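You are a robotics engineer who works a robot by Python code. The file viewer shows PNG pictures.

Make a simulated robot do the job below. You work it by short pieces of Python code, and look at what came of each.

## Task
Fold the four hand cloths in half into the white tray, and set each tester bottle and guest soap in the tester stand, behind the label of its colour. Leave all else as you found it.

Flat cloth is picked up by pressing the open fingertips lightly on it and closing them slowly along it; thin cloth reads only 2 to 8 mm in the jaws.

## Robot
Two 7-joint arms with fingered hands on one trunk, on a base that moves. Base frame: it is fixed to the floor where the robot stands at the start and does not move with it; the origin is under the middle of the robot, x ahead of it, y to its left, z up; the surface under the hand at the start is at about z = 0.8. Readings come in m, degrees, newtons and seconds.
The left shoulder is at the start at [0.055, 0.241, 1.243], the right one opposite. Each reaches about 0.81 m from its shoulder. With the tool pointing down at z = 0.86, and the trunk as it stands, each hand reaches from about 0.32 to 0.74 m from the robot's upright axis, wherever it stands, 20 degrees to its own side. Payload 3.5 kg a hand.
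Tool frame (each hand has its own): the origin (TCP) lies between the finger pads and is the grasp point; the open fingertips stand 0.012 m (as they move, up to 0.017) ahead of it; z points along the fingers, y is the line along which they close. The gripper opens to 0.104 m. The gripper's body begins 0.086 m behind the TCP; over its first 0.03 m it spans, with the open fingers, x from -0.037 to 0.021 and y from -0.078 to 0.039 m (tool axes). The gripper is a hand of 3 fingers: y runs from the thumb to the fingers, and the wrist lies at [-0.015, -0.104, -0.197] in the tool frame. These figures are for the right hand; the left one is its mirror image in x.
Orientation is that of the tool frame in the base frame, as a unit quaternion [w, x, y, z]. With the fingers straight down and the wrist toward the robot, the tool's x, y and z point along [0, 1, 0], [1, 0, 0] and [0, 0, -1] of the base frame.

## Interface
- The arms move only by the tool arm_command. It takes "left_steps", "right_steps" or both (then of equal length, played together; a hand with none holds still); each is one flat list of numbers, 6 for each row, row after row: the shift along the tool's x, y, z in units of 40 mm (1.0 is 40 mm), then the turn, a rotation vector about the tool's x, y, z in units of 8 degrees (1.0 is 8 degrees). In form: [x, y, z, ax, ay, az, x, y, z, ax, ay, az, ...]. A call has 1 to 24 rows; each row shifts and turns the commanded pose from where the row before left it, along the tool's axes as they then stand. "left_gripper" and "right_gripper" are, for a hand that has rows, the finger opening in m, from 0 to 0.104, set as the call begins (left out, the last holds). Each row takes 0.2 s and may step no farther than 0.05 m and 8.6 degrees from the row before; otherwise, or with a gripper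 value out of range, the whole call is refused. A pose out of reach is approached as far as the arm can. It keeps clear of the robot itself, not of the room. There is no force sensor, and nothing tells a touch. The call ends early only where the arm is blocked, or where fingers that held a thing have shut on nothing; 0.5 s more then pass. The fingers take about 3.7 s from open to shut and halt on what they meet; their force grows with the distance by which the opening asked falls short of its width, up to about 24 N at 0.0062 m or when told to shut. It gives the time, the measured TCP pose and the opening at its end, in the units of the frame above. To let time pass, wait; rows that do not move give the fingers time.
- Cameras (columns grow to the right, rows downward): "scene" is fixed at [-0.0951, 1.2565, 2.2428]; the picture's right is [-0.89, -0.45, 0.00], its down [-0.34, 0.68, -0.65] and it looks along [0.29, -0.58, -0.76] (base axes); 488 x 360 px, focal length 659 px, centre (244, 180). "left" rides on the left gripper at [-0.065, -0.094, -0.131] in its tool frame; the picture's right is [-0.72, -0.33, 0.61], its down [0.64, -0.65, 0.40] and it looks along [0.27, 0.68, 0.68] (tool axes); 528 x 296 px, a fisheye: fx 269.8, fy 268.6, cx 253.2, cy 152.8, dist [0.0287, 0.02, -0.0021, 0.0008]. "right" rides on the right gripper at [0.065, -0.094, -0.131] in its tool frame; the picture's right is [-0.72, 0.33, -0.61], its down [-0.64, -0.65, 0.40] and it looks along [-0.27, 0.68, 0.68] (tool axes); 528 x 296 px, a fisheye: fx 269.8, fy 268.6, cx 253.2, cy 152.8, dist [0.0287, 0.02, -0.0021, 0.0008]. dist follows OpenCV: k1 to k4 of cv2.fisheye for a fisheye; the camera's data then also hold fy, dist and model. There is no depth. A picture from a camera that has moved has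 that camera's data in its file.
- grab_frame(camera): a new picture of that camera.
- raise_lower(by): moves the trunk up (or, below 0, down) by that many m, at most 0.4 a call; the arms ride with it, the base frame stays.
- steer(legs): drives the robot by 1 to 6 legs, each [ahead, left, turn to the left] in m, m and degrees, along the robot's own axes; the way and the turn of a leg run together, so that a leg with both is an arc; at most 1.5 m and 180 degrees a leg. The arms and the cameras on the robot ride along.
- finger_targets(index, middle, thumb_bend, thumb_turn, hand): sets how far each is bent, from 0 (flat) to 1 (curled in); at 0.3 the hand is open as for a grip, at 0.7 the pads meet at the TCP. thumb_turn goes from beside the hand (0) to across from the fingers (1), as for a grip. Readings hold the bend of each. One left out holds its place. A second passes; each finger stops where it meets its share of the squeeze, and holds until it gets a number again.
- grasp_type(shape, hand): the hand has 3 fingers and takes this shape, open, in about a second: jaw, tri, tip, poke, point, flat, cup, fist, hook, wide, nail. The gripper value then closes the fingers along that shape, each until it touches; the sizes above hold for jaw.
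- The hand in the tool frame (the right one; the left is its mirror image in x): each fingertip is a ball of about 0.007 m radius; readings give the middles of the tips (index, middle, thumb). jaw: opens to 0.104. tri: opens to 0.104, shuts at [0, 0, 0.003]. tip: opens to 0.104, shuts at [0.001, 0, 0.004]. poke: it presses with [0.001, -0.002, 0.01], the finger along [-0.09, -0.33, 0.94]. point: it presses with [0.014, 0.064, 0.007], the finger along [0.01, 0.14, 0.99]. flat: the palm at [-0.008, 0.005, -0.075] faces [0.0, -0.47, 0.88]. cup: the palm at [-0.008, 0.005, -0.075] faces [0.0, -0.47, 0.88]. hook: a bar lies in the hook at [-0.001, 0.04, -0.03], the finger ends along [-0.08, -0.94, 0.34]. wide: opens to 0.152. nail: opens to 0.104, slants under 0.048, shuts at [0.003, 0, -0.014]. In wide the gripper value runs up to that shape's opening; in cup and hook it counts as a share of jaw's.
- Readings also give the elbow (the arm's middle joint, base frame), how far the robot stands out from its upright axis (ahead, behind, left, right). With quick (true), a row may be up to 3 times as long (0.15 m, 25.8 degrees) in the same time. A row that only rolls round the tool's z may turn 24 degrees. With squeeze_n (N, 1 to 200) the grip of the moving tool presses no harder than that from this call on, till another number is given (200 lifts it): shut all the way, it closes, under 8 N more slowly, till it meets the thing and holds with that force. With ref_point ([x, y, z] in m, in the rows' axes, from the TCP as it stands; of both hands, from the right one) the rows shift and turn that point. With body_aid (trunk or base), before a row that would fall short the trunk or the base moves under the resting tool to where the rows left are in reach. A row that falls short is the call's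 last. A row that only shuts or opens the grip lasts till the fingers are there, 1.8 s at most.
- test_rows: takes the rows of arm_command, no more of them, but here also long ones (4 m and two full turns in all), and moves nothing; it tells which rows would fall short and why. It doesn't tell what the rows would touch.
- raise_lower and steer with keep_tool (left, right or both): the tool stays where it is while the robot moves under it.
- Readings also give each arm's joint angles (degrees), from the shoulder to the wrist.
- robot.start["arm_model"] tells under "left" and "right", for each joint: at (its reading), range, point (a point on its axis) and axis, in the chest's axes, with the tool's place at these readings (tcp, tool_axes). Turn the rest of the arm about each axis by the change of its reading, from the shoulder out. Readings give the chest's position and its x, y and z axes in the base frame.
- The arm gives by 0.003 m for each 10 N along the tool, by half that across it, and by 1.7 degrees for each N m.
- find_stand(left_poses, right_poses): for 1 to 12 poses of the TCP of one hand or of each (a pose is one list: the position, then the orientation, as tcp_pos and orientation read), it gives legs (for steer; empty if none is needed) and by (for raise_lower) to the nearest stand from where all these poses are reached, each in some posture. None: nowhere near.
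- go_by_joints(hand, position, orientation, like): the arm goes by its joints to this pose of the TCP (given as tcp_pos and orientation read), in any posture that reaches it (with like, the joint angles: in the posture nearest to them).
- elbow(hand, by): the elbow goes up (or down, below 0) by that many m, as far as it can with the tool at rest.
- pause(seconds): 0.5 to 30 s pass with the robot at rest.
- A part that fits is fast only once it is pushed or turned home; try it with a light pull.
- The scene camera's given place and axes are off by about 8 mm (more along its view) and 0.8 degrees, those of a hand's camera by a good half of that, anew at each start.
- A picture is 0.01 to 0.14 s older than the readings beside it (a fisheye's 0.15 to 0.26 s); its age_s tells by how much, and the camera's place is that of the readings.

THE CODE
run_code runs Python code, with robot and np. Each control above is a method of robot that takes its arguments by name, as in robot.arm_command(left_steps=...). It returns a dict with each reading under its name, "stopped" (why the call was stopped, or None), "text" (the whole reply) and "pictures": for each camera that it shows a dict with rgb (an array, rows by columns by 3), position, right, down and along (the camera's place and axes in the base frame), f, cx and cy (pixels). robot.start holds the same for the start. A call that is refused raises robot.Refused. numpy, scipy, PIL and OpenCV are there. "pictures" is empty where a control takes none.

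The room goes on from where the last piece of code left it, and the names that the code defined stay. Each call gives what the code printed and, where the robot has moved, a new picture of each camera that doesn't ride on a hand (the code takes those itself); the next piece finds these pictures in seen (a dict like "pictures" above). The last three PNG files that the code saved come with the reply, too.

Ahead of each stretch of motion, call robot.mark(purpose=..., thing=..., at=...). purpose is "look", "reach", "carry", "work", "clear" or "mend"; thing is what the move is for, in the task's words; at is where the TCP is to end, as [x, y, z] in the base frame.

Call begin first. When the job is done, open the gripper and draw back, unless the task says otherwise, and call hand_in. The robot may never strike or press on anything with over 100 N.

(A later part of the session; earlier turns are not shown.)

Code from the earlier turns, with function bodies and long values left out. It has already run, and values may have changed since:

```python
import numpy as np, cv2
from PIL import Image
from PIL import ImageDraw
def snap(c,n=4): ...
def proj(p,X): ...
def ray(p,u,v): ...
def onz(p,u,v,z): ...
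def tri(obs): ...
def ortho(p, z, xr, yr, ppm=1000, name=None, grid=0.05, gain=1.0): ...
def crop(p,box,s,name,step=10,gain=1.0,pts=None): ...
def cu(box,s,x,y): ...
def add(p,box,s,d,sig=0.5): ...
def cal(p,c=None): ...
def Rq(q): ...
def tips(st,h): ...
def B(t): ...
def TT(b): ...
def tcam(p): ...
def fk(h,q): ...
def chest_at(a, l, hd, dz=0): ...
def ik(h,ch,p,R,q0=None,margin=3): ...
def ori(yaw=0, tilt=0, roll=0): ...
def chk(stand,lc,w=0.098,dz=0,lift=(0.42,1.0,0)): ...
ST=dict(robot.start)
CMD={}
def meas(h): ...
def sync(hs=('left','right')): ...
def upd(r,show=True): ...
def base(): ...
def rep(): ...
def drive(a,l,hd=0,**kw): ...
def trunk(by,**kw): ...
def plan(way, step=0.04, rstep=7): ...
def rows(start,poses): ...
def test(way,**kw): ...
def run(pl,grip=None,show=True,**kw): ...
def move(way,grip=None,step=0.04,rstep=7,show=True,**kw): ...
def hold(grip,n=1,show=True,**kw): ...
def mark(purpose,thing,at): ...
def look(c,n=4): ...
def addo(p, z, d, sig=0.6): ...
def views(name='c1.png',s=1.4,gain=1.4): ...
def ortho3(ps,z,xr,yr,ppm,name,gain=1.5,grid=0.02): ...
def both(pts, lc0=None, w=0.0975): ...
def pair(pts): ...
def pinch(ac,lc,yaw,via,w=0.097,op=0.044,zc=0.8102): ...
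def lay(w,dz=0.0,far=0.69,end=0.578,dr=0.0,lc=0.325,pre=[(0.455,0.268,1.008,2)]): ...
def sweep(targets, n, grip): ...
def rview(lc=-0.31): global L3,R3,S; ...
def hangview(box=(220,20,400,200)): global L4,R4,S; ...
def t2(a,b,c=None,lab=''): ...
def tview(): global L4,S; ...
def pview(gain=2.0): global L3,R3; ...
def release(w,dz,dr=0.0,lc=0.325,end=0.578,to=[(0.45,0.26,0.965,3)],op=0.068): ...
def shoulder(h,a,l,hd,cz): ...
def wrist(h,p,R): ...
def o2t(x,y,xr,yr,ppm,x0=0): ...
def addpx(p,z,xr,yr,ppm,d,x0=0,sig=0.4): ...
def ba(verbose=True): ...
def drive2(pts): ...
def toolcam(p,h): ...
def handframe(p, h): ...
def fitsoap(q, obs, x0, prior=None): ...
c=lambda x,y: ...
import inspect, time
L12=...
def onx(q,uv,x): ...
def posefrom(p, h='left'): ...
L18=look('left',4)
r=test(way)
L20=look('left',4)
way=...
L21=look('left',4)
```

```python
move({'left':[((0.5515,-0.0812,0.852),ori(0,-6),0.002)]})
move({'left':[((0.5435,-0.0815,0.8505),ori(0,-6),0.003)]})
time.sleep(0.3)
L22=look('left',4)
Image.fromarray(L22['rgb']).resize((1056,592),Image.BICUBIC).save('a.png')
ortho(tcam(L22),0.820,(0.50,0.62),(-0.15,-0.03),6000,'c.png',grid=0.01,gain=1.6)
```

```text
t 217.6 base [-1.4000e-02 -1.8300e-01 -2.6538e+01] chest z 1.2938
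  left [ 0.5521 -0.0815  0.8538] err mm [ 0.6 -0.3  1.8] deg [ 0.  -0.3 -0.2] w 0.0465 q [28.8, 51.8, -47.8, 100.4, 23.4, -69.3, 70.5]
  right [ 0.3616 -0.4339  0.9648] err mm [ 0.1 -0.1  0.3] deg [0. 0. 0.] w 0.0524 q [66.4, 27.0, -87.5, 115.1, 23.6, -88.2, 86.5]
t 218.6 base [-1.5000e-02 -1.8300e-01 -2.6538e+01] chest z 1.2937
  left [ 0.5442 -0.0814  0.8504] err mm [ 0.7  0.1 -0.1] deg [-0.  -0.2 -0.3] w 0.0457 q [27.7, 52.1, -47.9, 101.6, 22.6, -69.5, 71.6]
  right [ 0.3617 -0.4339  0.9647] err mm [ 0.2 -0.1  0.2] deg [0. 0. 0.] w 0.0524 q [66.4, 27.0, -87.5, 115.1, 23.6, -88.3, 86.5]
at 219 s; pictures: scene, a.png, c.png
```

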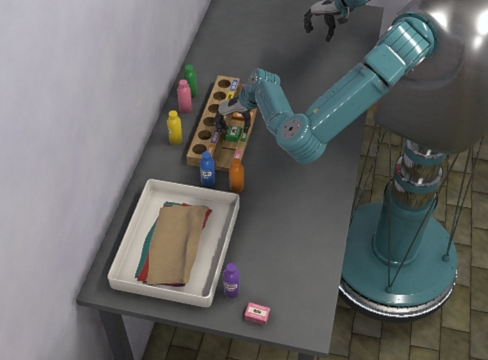

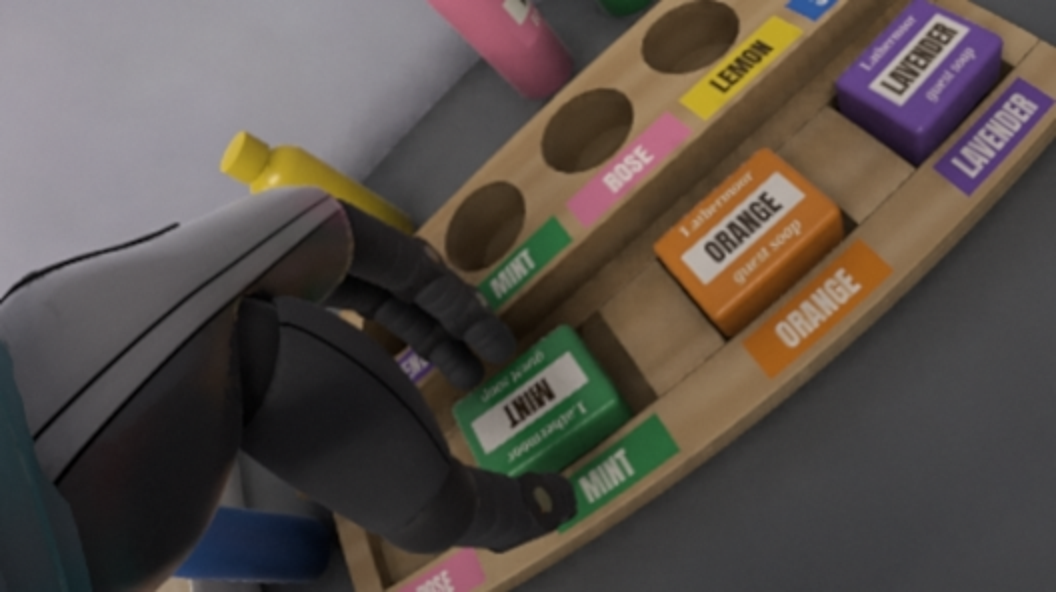

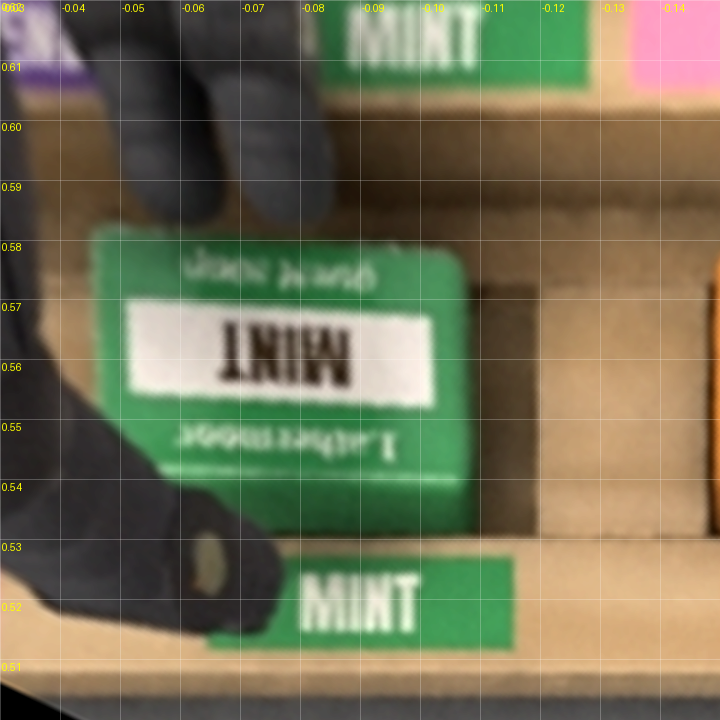

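```python
way={'left':[((0.544,-0.079,0.860),ori(0,-6),0.01),((0.531,-0.047,0.860),ori(0,-5),0.018),((0.522,-0.037,0.845),ori(0,-4),0.01),((0.522,-0.043,0.8425),ori(0,-4),0.006),((0.522,-0.052,0.8425),ori(0,-4),0.003)]}
r=test(way)
if 'short' not in r['text']:
    move(way)
    time.sleep(0.3)
    L23=look('left',4)
    Image.fromarray(L23['rgb']).resize((1056,592),Image.BICUBIC).save('a.png')
    ortho(tcam(L23),0.820,(0.50,0.62),(-0.15,-0.03),6000,'c.png',grid=0.01,gain=1.6)
```

```text
11 rows: every row is in reach
left fingertips at the last pose, as now bent (base frame): [[0.55, 0.076, 0.837], [0.547, 0.092, 0.835], [0.489, 0.066, 0.842]]
t 221.1 base [-1.5000e-02 -1.8300e-01 -2.6538e+01] chest z 1.2935
  left [ 0.5226 -0.0521  0.8428] err mm [ 0.6 -0.1  0.3] deg [-0.2  0.1 -0.3] w 0.046 q [21.7, 58.1, -48.2, 107.2, 19.1, -65.8, 77.3]
  right [ 0.3617 -0.4338  0.9648] err mm [ 0.2 -0.   0.3] deg [0. 0. 0.] w 0.0524 q [66.4, 27.0, -87.5, 115.1, 23.6, -88.3, 86.5]
at 221 s; pictures: scene, a.png, c.png
```

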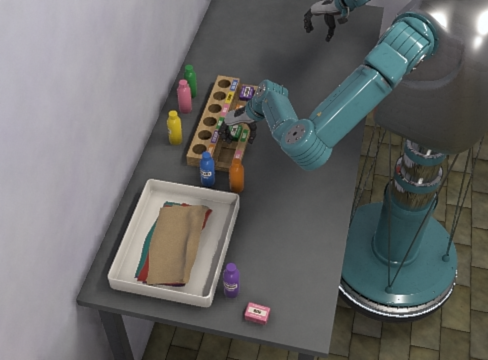

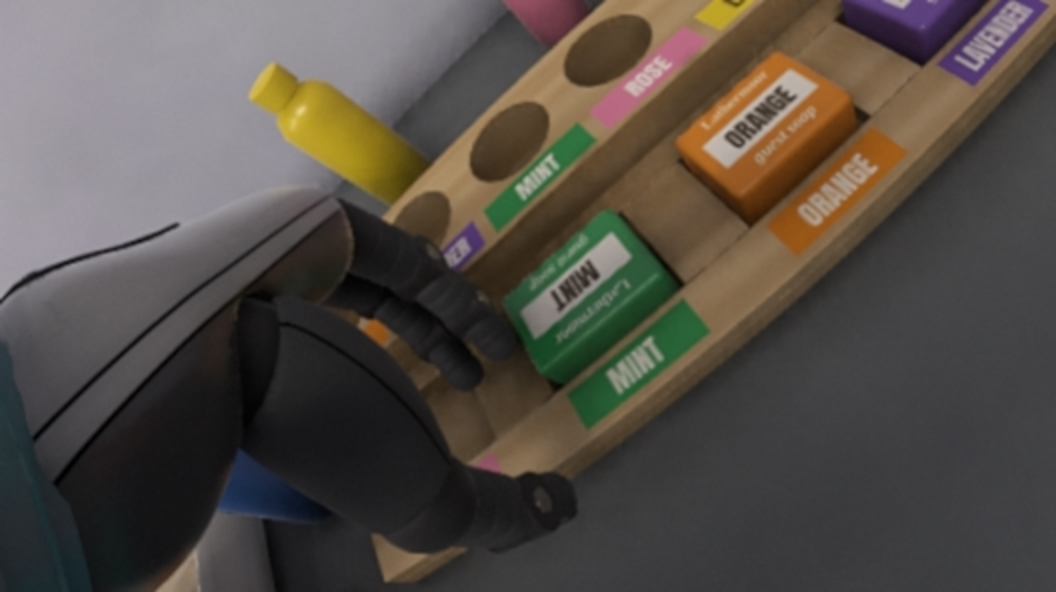

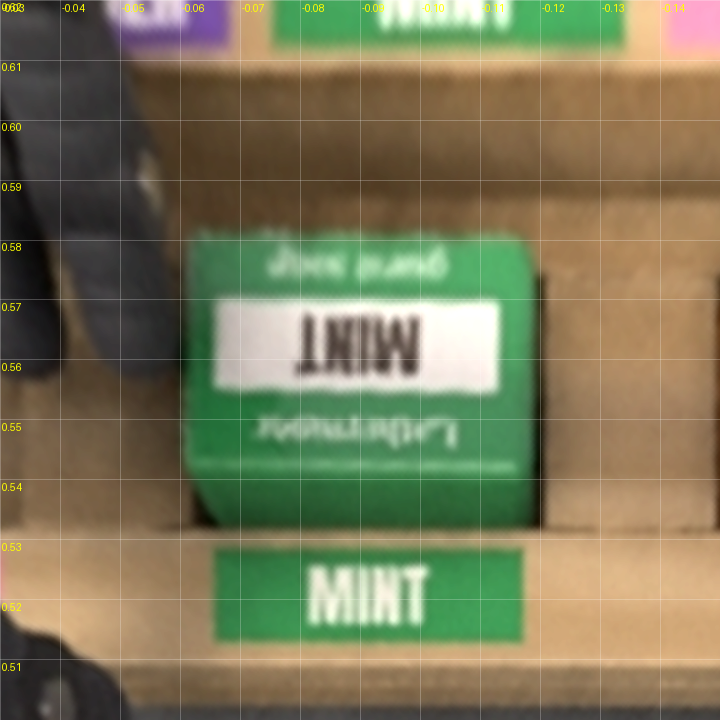

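```python
ims=[np.array(ortho(tcam(p),0.840,(0.575,0.675),(-0.33,0.06),3000,None,gain=1.4,grid=0.02)) for p in (L12,L18,L21,L23)]
Image.fromarray(np.vstack(ims)).save('a.png')
S23=look('scene',6)
crop(S23,(150,50,290,210),6,'b.png',gain=1.3)
```

```text
at 221 s; pictures: a.png, b.png
```

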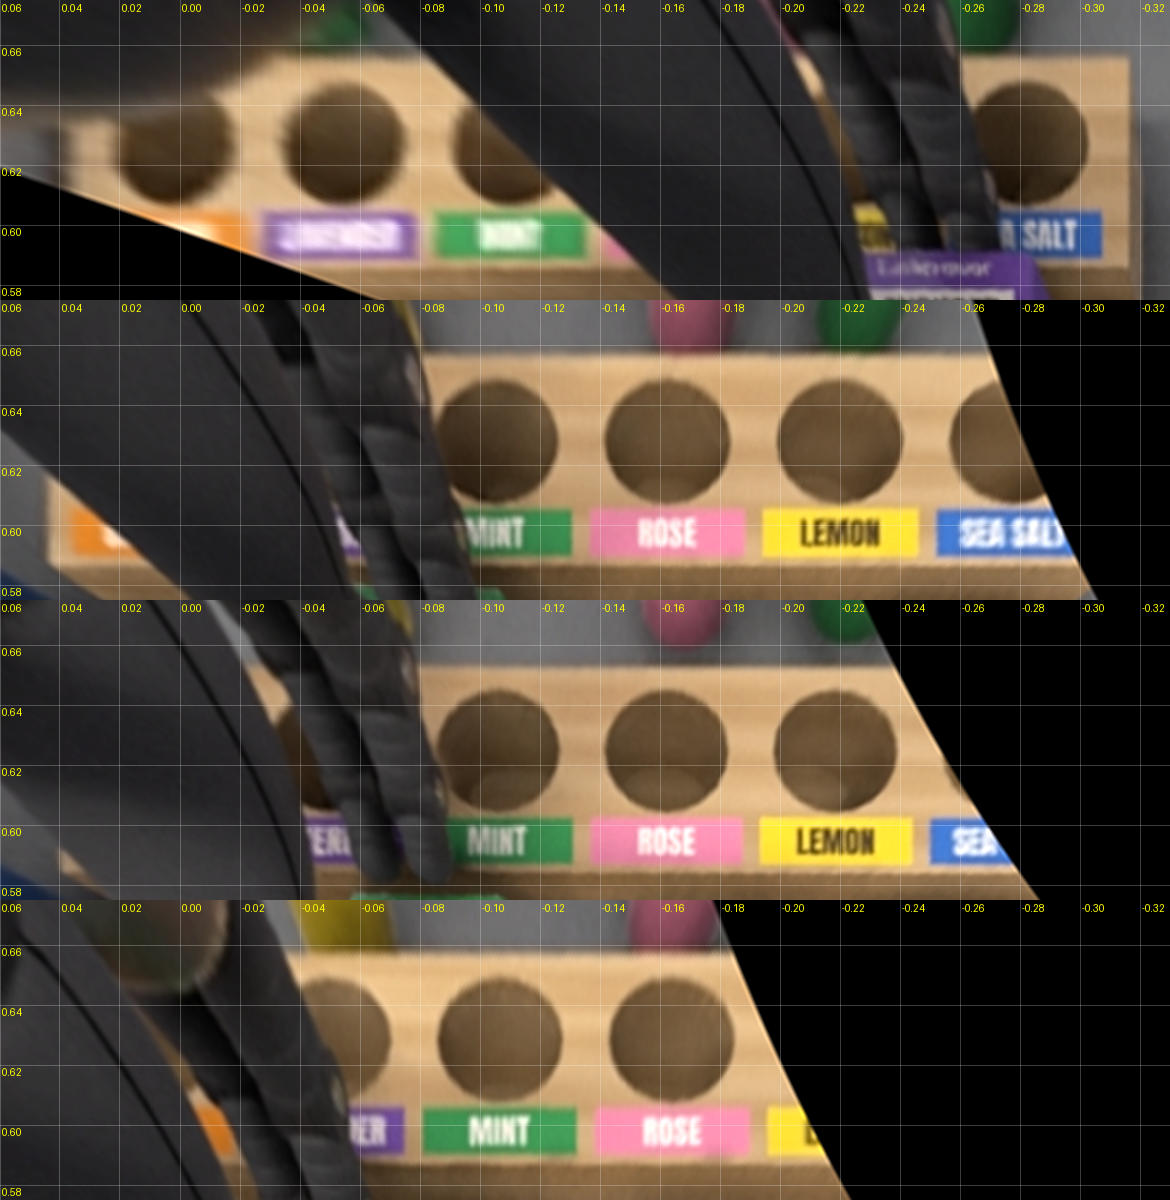

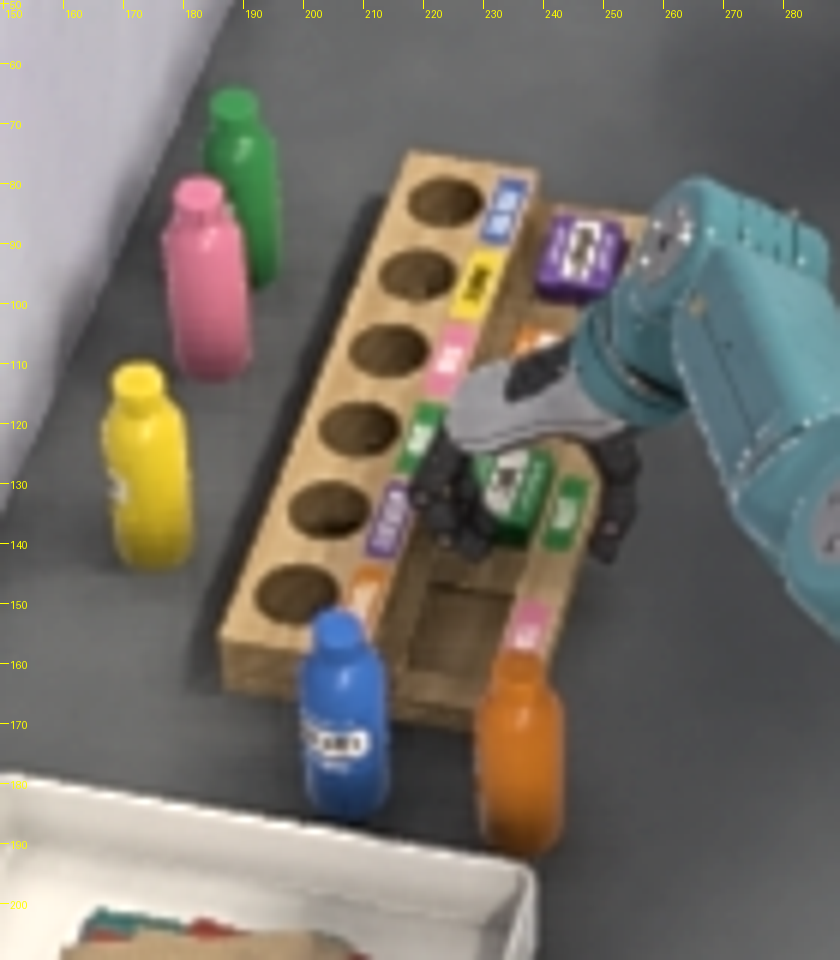

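```python
mark('reach','blue tester bottle',(0.584,0.091,0.862))
way={'left':[((0.523,-0.050,0.876),ori(3,-2),0.02),((0.546,0.005,0.94),ori(20,2),0.04),((0.578,0.078,0.948),ori(36,4),0.04),((0.585,0.091,0.932),ori(40,4),0.02)]}
r=test(way)
if 'short' not in r['text']:
    move(way,{'left':0.06})
    time.sleep(0.3)
    L24=look('left',4)
    Image.fromarray(L24['rgb']).resize((1056,592),Image.BICUBIC).save('a.png')
    ortho(tcam(L24),0.9127,(0.48,0.64),(0.02,0.18),4500,'c.png',grid=0.01,gain=1.4)
```

```text
10 rows: every row is in reach
left fingertips at the last pose, as now bent (base frame): [[0.569, 0.248, 0.93], [0.556, 0.259, 0.93], [0.528, 0.203, 0.927]]
t 224.2 base [-1.5000e-02 -1.8300e-01 -2.6538e+01] chest z 1.2935
  left [0.5855 0.09   0.9322] err mm [ 0.5 -1.   0.2] deg [0.3 0.2 0. ] w 0.0587 q [21.6, 69.0, -36.2, 106.6, 24.7, -85.9, 99.9]
  right [ 0.3617 -0.4339  0.9647] err mm [ 0.2 -0.1  0.2] deg [0. 0. 0.] w 0.0524 q [66.4, 27.0, -87.5, 115.1, 23.6, -88.3, 86.5]
at 224 s; pictures: scene, a.png, c.png
```

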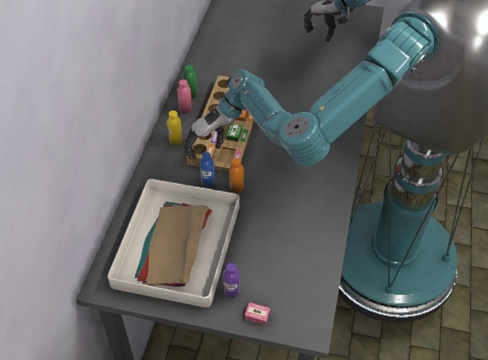

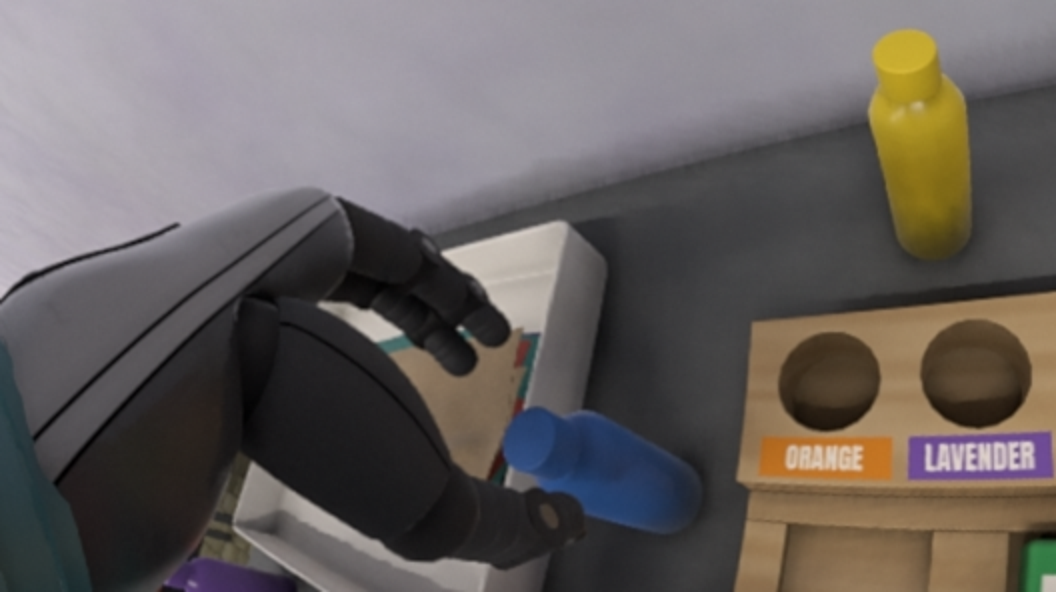

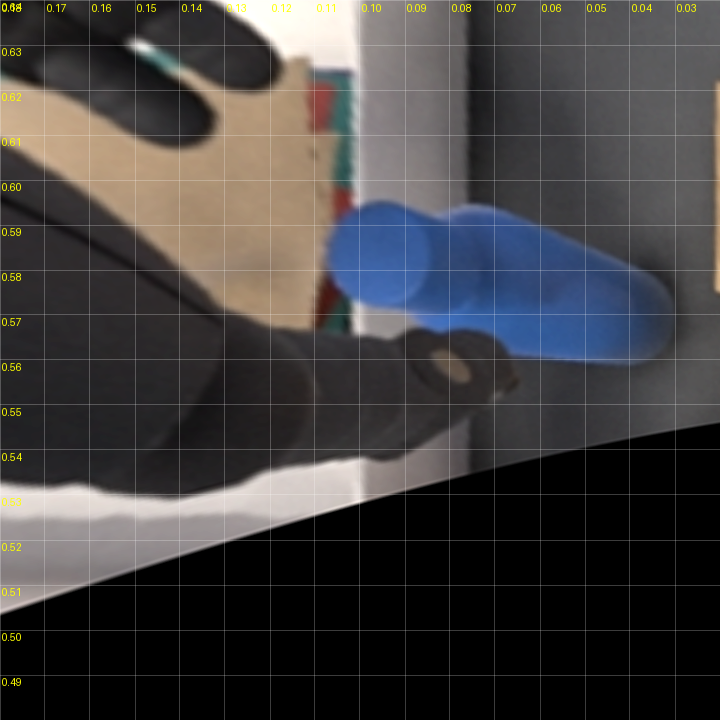

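```python
def rings(q,box,s,name,circs,gain=1.5):
    u0,v0,u1,v1=box
    I=crop(q,box,s,None,gain=gain); D=ImageDraw.Draw(I,'RGBA')
    t=np.linspace(0,2*np.pi,60)
    for c,r,col,*ax in circs:
        R=ax[0] if ax else np.eye(3)
        X=np.array(c)+(R@np.stack([r*np.cos(t),r*np.sin(t),0*t])).T
        uv=proj(q,X); D.line([((u-u0+.5)*s,(v-v0+.5)*s) for u,v in uv],fill=col,width=1)
    I.save(name)
def bot(a,l,z0=0.801,col=(255,255,0,200)):
    return [((a,l,z0+0.1117),0.0115,col),((a,l,z0+0.096),0.0115,col),((a,l,z0+0.082),0.019,col),((a,l,z0+0.003),0.019,col)]
q=tcam(L24)
rings(q,(235,185,365,285),8,'a.png',bot(0.5835,0.096))
rings(q,(400,5,520,145),6,'b.png',bot(0.719,-0.040))
```

```text
at 224 s; pictures: a.png, b.png
```

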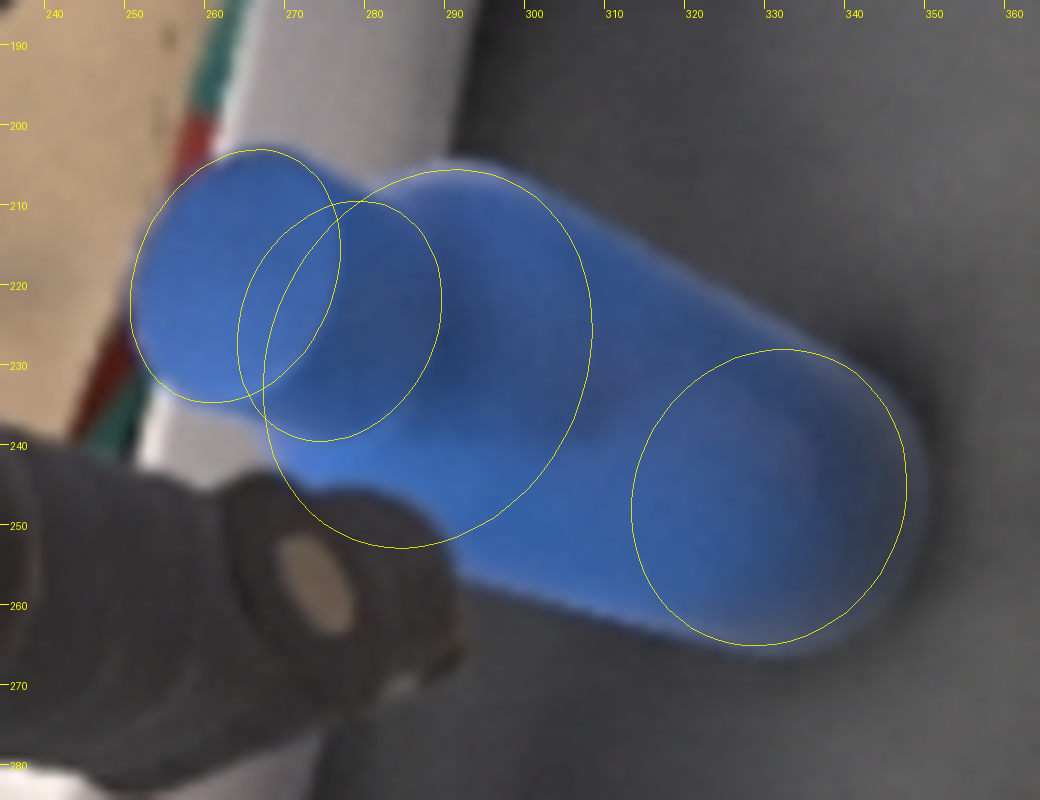

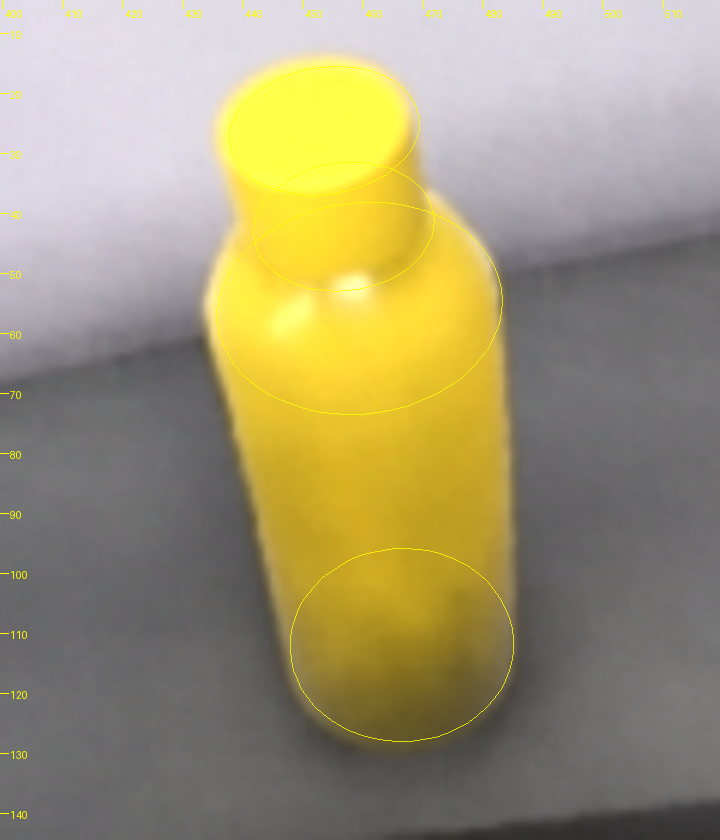

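```python
way={'left':[((0.5833,0.094,0.90),ori(40,4),0.018),((0.5833,0.094,0.864),ori(40,4),0.018)]}
move(way,show=False)
hold({'left':0.0},n=1,squeeze_n=10)
print(ST['left_fingertips'])
time.sleep(0.3)
L25=look('left',4)
Image.fromarray(L25['rgb']).resize((1056,592),Image.BICUBIC).save('a.png')
rings(tcam(L25),(140,120,380,296),4,'b.png',bot(0.5835,0.095))
```

```text
t 227.3 base [-1.5000e-02 -1.8300e-01 -2.6538e+01] chest z 1.2935
  left [0.5838 0.0928 0.8642] err mm [ 0.5 -1.2  0.2] deg [0.3 0.2 0. ] w 0.0329 q [18.4, 62.5, -39.1, 97.5, 17.4, -78.6, 101.9]
  right [ 0.3617 -0.4339  0.9648] err mm [ 0.2 -0.1  0.3] deg [0. 0. 0.] w 0.0524 q [66.4, 27.0, -87.5, 115.1, 23.6, -88.3, 86.5]
[[-0.0067, 0.0222, 0.0038], [0.0112, 0.0223, 0.0037], [-0.0003, -0.0248, 0.0029]]
at 227 s; pictures: scene, a.png, b.png
```

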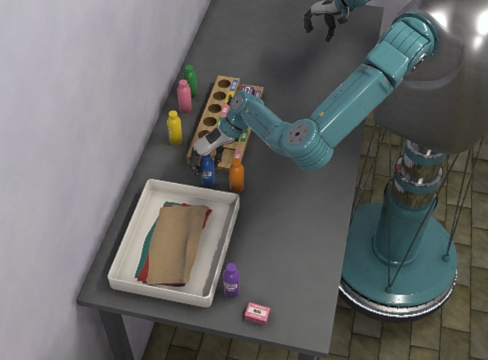

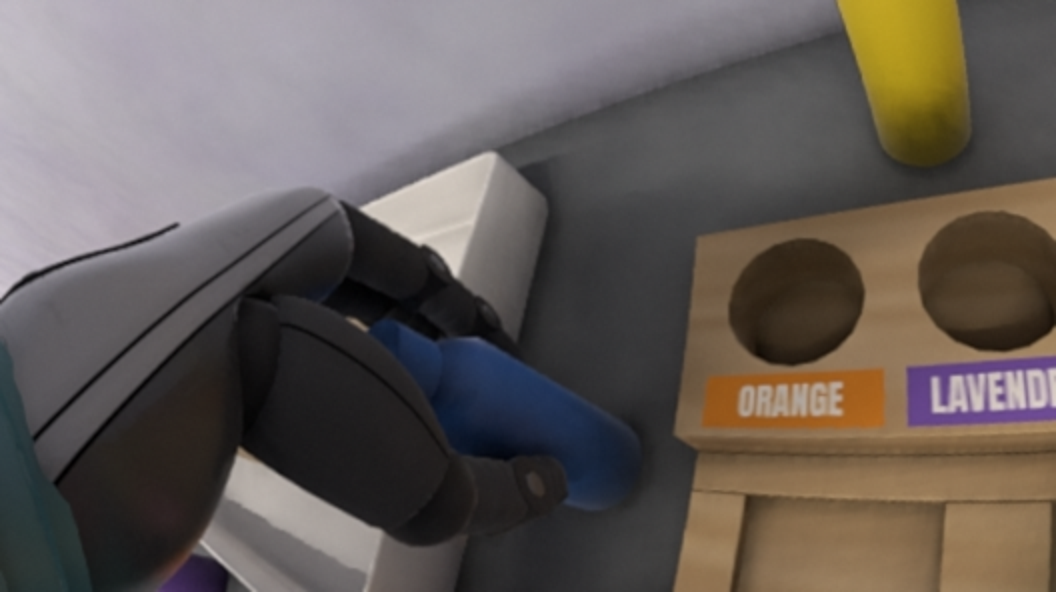

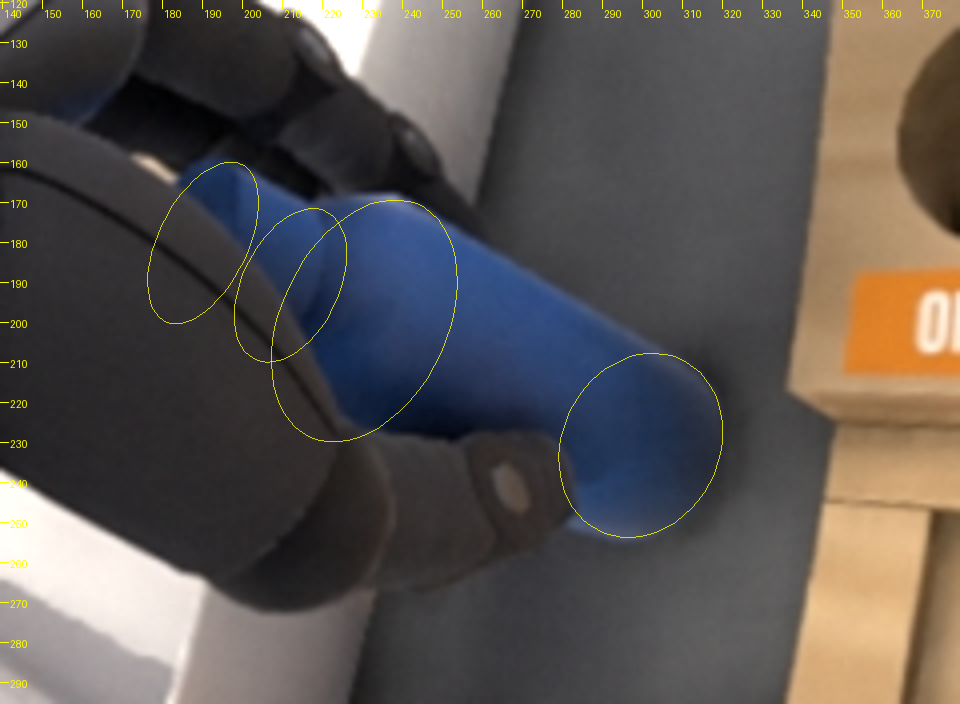

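```python
mark('carry','blue tester bottle',(0.627,-0.282,0.873))
way={'left':[((0.584,0.093,0.895),ori(39,4),0.016),((0.592,0.07,0.922),ori(34,4),0.025),((0.618,-0.06,0.93),ori(18,4),0.045),((0.627,-0.23,0.928),ori(3,4),0.045),((0.627,-0.282,0.912),ori(0,4),0.022)]}
r=test(way)
if 'short' not in r['text']:
    move(way)
    time.sleep(0.4)
    L26=look('left',5)
    Image.fromarray(L26['rgb']).resize((1056,592),Image.BICUBIC).save('a.png')
    print(ST['left_fingertips'])
    P_,R_=meas('left')
    rings(tcam(L26),(160,130,360,296),5,'b.png',bot(P_[0]+0.0012,P_[1]+0.0019,P_[2]-0.0632)+[((0.628,-0.280,0.840),0.0208,(255,0,0,200))])
```

```text
15 rows: every row is in reach
left fingertips at the last pose, as now bent (base frame): [[0.7, -0.125, 0.91], [0.696, -0.108, 0.91], [0.653, -0.13, 0.907]]
t 230.8 base [-1.5000e-02 -1.8300e-01 -2.6538e+01] chest z 1.2939
  left [ 0.627  -0.2833  0.9122] err mm [ 0.  -1.3  0.2] deg [0.1 0.2 0.2] w 0.0315 q [53.0, 18.5, -55.3, 70.1, 9.9, -75.7, 69.6]
  right [ 0.3618 -0.4338  0.9647] err mm [ 0.3 -0.1  0.2] deg [0. 0. 0.] w 0.0524 q [66.4, 27.0, -87.5, 115.1, 23.6, -88.2, 86.5]
[[-0.0063, 0.0213, 0.0047], [0.0118, 0.0218, 0.0042], [0.0008, -0.0254, 0.0033]]
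at 231 s; pictures: scene, a.png, b.png
```

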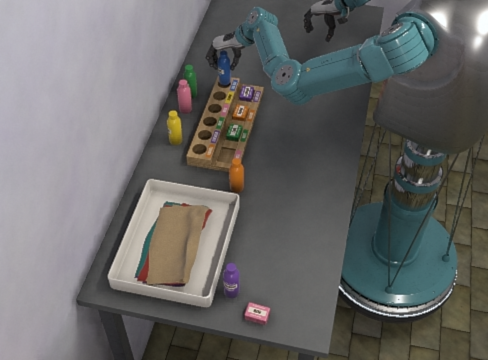

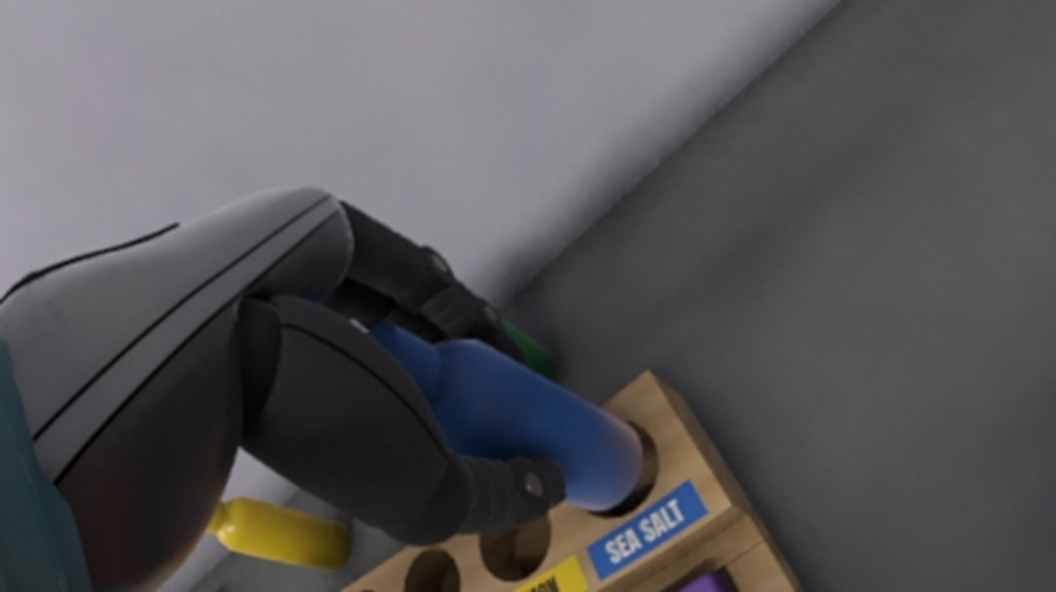

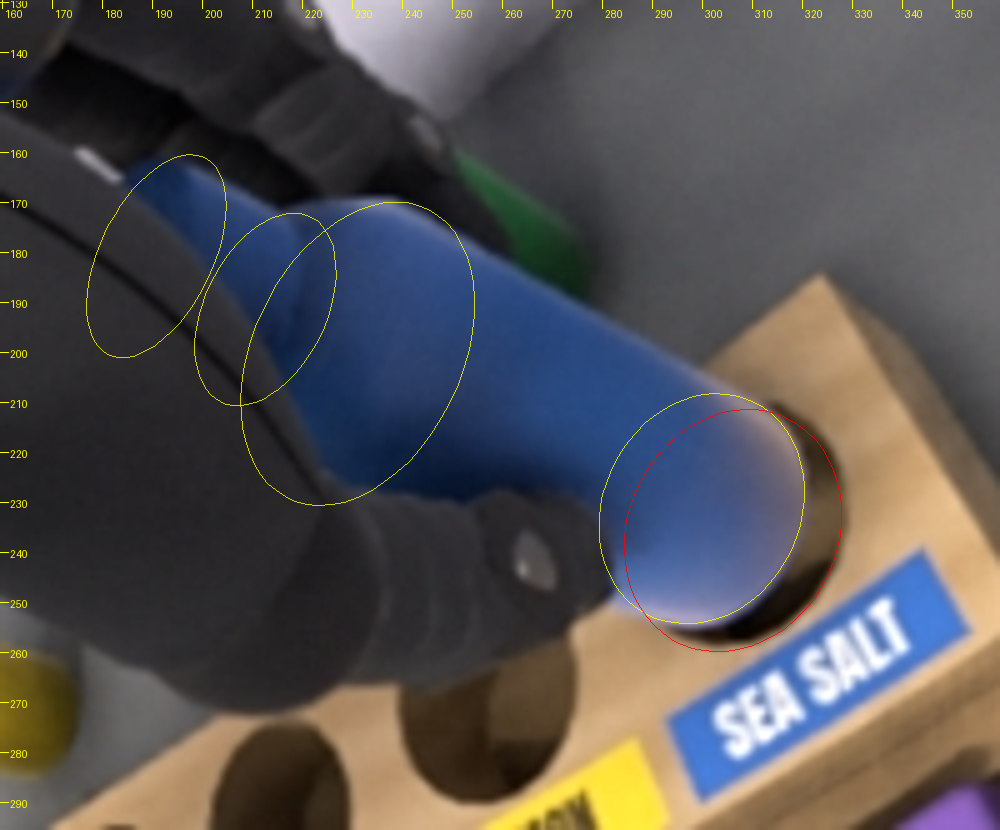

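```python
def zerr(): return (meas('left')[0]-CMD['left'][0])[2]
move({'left':[((0.6277,-0.2812,0.906),ori(0,4),0.006),((0.6277,-0.2812,0.895),ori(0,4),0.005)]})
time.sleep(0.3)
L27=look('left',3); P_,R_=meas('left')
rings(tcam(L27),(160,130,360,296),5,'b.png',bot(P_[0]+0.0012,P_[1]+0.0019,P_[2]-0.0632)+[((0.629,-0.2805,0.840),0.0208,(255,0,0,200))])
```

```text
t 232.0 base [-1.5000e-02 -1.8300e-01 -2.6538e+01] chest z 1.2939
  left [ 0.6282 -0.2818  0.895 ] err mm [ 0.5 -0.6  0. ] deg [0.1 0.2 0.2] w 0.0318 q [52.0, 17.8, -55.5, 67.3, 8.9, -72.9, 70.1]
  right [ 0.3618 -0.4339  0.9647] err mm [ 0.3 -0.2  0.2] deg [0. 0. 0.] w 0.0524 q [66.4, 27.0, -87.5, 115.1, 23.6, -88.2, 86.5]
at 232 s; pictures: scene, b.png
```

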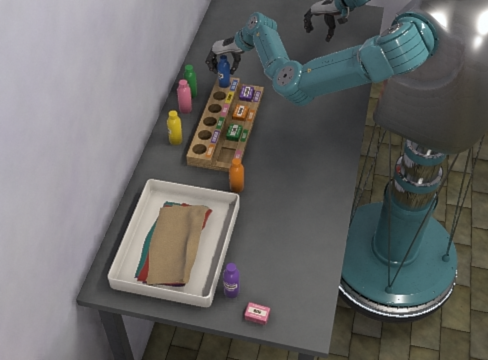

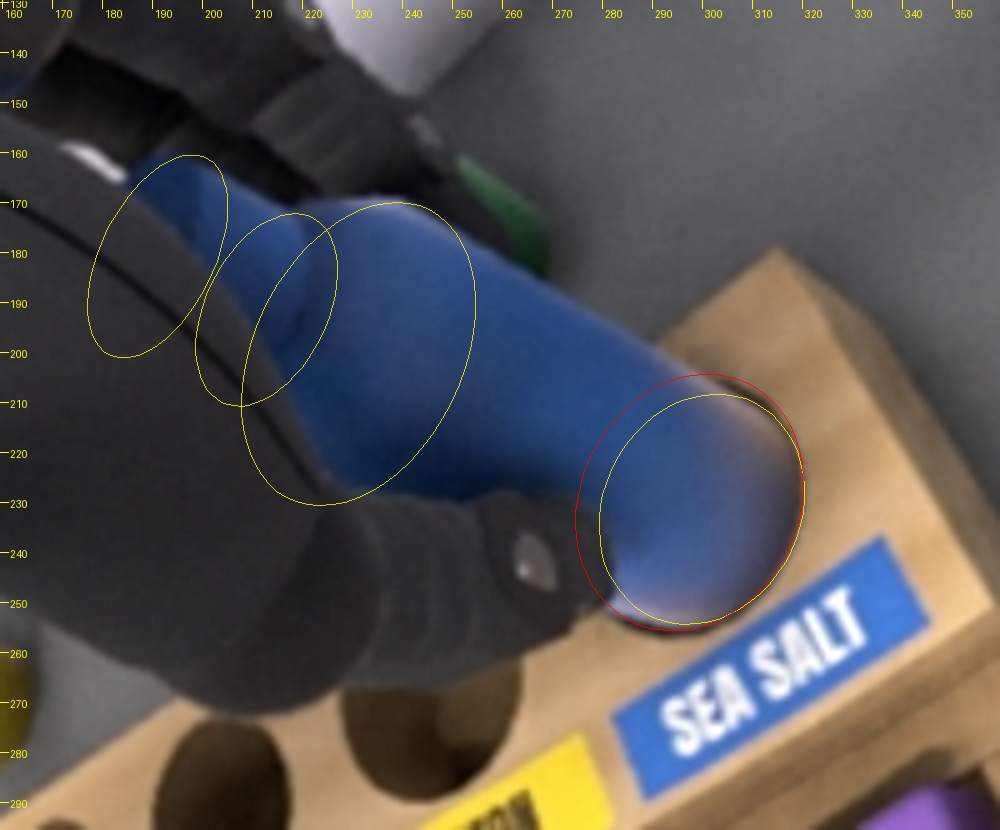

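```python
move({'left':[((0.6277,-0.2812,0.880),ori(0,4),0.008),((0.6277,-0.2812,0.8735),ori(0,4),0.004)]})
print('z err',zerr())
L28=look('left',2)
mark('clear','blue tester bottle',(0.628,-0.281,0.945))
hold({'left':0.056},n=1)
time.sleep(0.3)
L29=look('left',3)
Image.fromarray(np.vstack([np.array(crop(p,(160,130,360,296),4,None,gain=1.5)) for p in (L28,L29)])).save('b.png')
```

```text
t 233.0 base [-1.5000e-02 -1.8300e-01 -2.6538e+01] chest z 1.294
  left [ 0.6286 -0.2822  0.8761] err mm [ 0.9 -1.   2.6] deg [0.  0.1 0.2] w 0.031 q [51.1, 16.5, -55.9, 63.6, 7.5, -69.5, 70.9]
  right [ 0.3615 -0.4339  0.9649] err mm [-0.  -0.1  0.4] deg [0. 0. 0.] w 0.0524 q [66.4, 27.0, -87.5, 115.1, 23.5, -88.2, 86.5]
z err 0.0025999999999999357
t 234.4 base [-1.5000e-02 -1.8300e-01 -2.6538e+01] chest z 1.2939
  left [ 0.6281 -0.282   0.8741] err mm [ 0.4 -0.8  0.6] deg [0.1 0.2 0.2] w 0.0546 q [50.9, 16.4, -55.9, 63.5, 7.4, -69.4, 71.0]
  right [ 0.3617 -0.4339  0.9648] err mm [ 0.2 -0.1  0.3] deg [0. 0. 0.] w 0.0524 q [66.4, 27.0, -87.5, 115.1, 23.6, -88.2, 86.5]
at 234 s; pictures: scene, b.png
```

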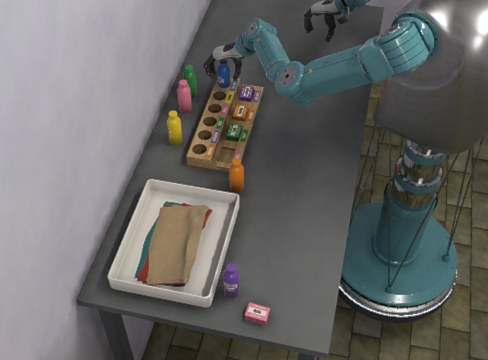

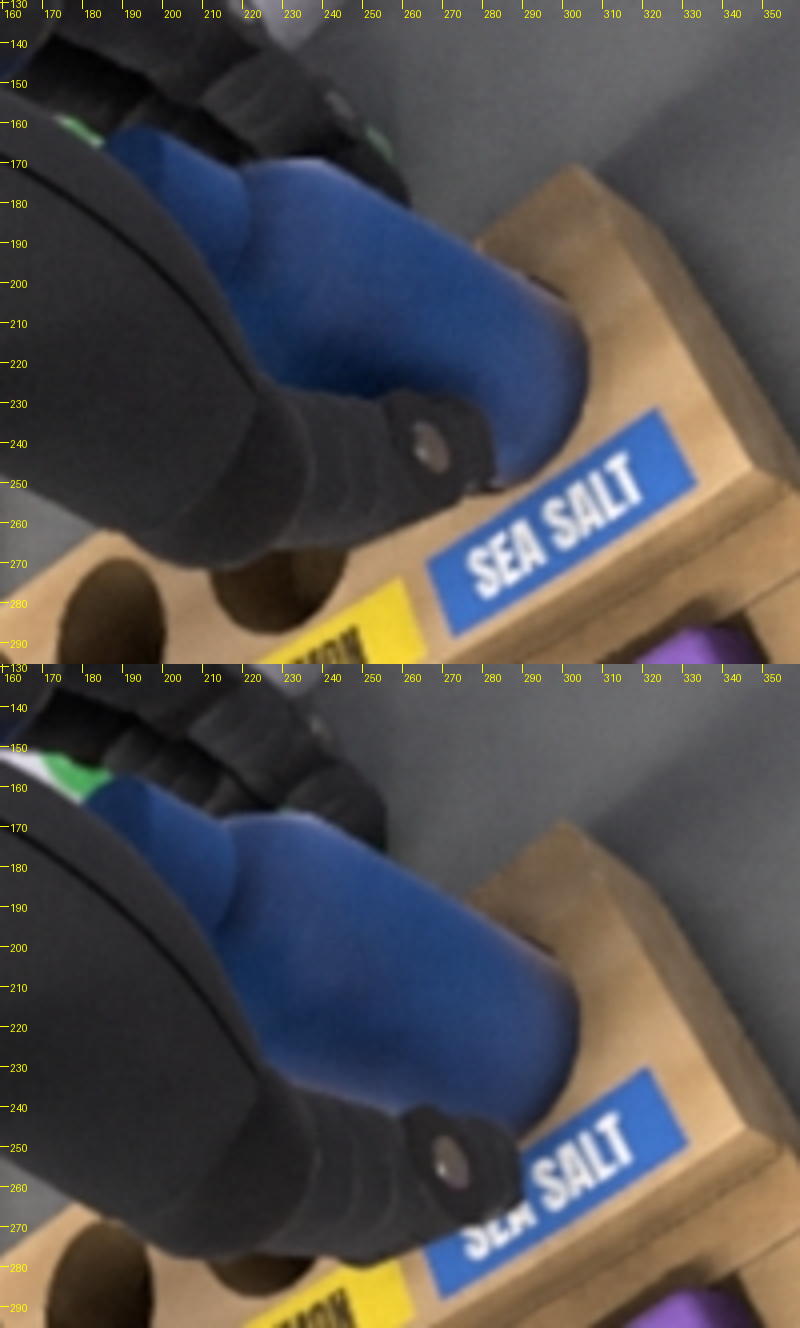

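```python
way={'left':[((0.628,-0.2815,0.91),ori(0,4),0.02),((0.636,-0.279,0.945),ori(-3,4),0.022),((0.70,-0.256,0.952),ori(-15,5),0.035),((0.729,-0.247,0.932),ori(-20,5),0.02)]}
r=test({'left':way['left']+[((0.7305,-0.247,0.864),ori(-20,5),0.02)]})
if 'short' not in r['text']:
    mark('reach','green tester bottle',(0.7305,-0.247,0.864))
    move(way,{'left':0.056})
    time.sleep(0.4)
    L30=look('left',4)
    Image.fromarray(L30['rgb']).resize((1056,592),Image.BICUBIC).save('a.png')
    def bot(a,l,z0=0.801,col=(255,0,255,220)):
        return [((a,l,z0+0.1135),0.0117,col),((a,l,z0+0.098),0.0117,col),((a,l,z0+0.084),0.0195,col),((a,l,z0+0.003),0.0195,col)]
    rings(tcam(L30),(235,180,365,290),8,'b.png',bot(0.731,-0.246))
```

```text
12 rows: every row is in reach
left fingertips at the last pose, as now bent (base frame): [[0.803, -0.075, 0.863], [0.805, -0.058, 0.863], [0.733, -0.062, 0.858]]
t 236.5 base [-1.4000e-02 -1.8300e-01 -2.6538e+01] chest z 1.2943
  left [ 0.7296 -0.2479  0.9328] err mm [ 0.6 -0.9  0.8] deg [ 0.1  0.1 -0.1] w 0.0548 q [62.7, 20.8, -51.9, 44.9, 32.4, -47.9, 30.1]
  right [ 0.3617 -0.4338  0.9648] err mm [ 0.2 -0.   0.3] deg [0. 0. 0.] w 0.0524 q [66.3, 27.0, -87.5, 115.0, 23.5, -88.2, 86.5]
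at 236 s; pictures: scene, a.png, b.png
```

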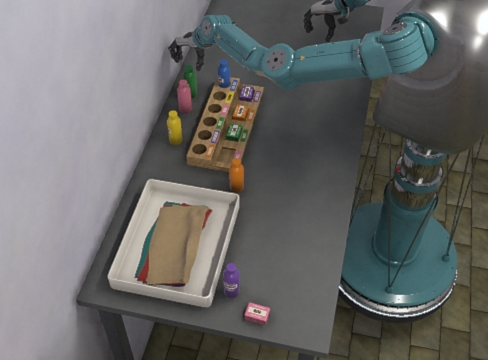

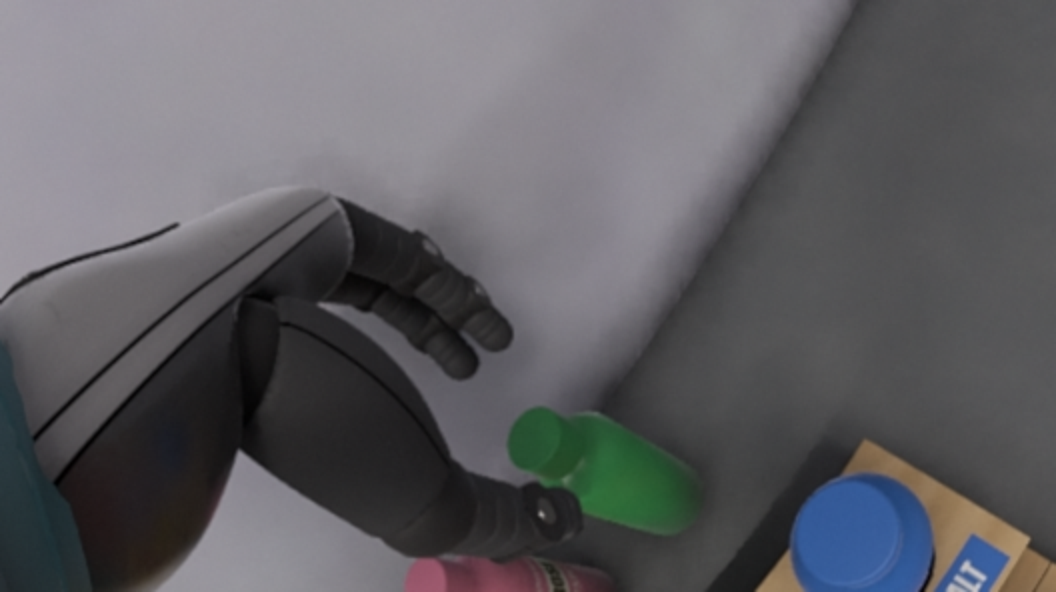

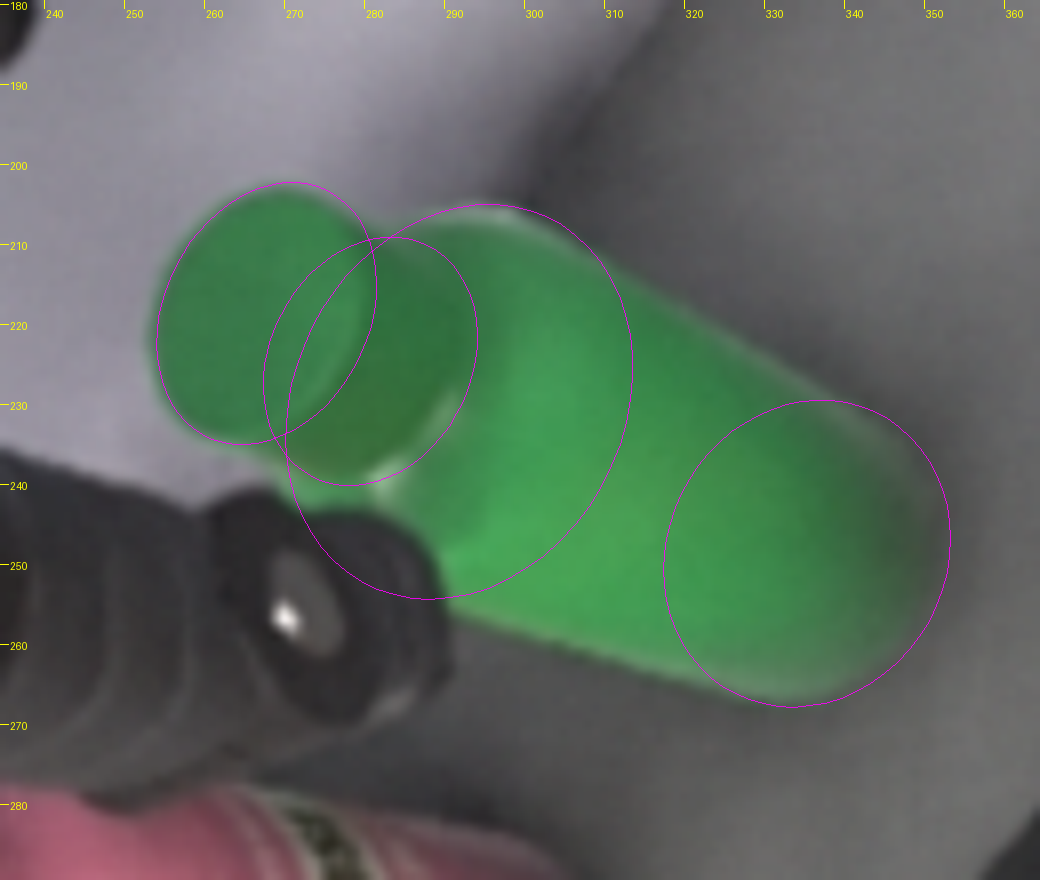

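```python
way={'left':[((0.7288,-0.2457,0.90),ori(-20,5),0.018),((0.7288,-0.2457,0.8635),ori(-20,5),0.018)]}
move(way,show=False)
hold({'left':0.0},n=1,squeeze_n=10)
print(ST['left_fingertips'])
time.sleep(0.3)
L31=look('left',4)
P_,R_=meas('left'); OFF=R_.T@(np.array([0.731,-0.2452,0.801])-P_); print(OFF)
rings(tcam(L31),(160,130,360,296),5,'b.png',bot(0.731,-0.2452))
```

```text
t 239.5 base [-1.5000e-02 -1.8300e-01 -2.6538e+01] chest z 1.2943
  left [ 0.729  -0.2466  0.8636] err mm [ 0.2 -0.9  0.1] deg [0.1 0.1 0.2] w 0.0313 q [64.1, 9.7, -50.5, 17.1, 36.1, -30.4, 19.5]
  right [ 0.3617 -0.4339  0.9647] err mm [ 0.2 -0.1  0.2] deg [0. 0. 0.] w 0.0524 q [66.3, 27.0, -87.5, 115.0, 23.5, -88.2, 86.5]
[[-0.006, 0.0215, 0.0044], [0.0105, 0.0224, 0.0038], [0.0003, -0.0257, 0.0033]]
[ 0.00191526 -0.00388501  0.06249875]
at 240 s; pictures: scene, b.png
```

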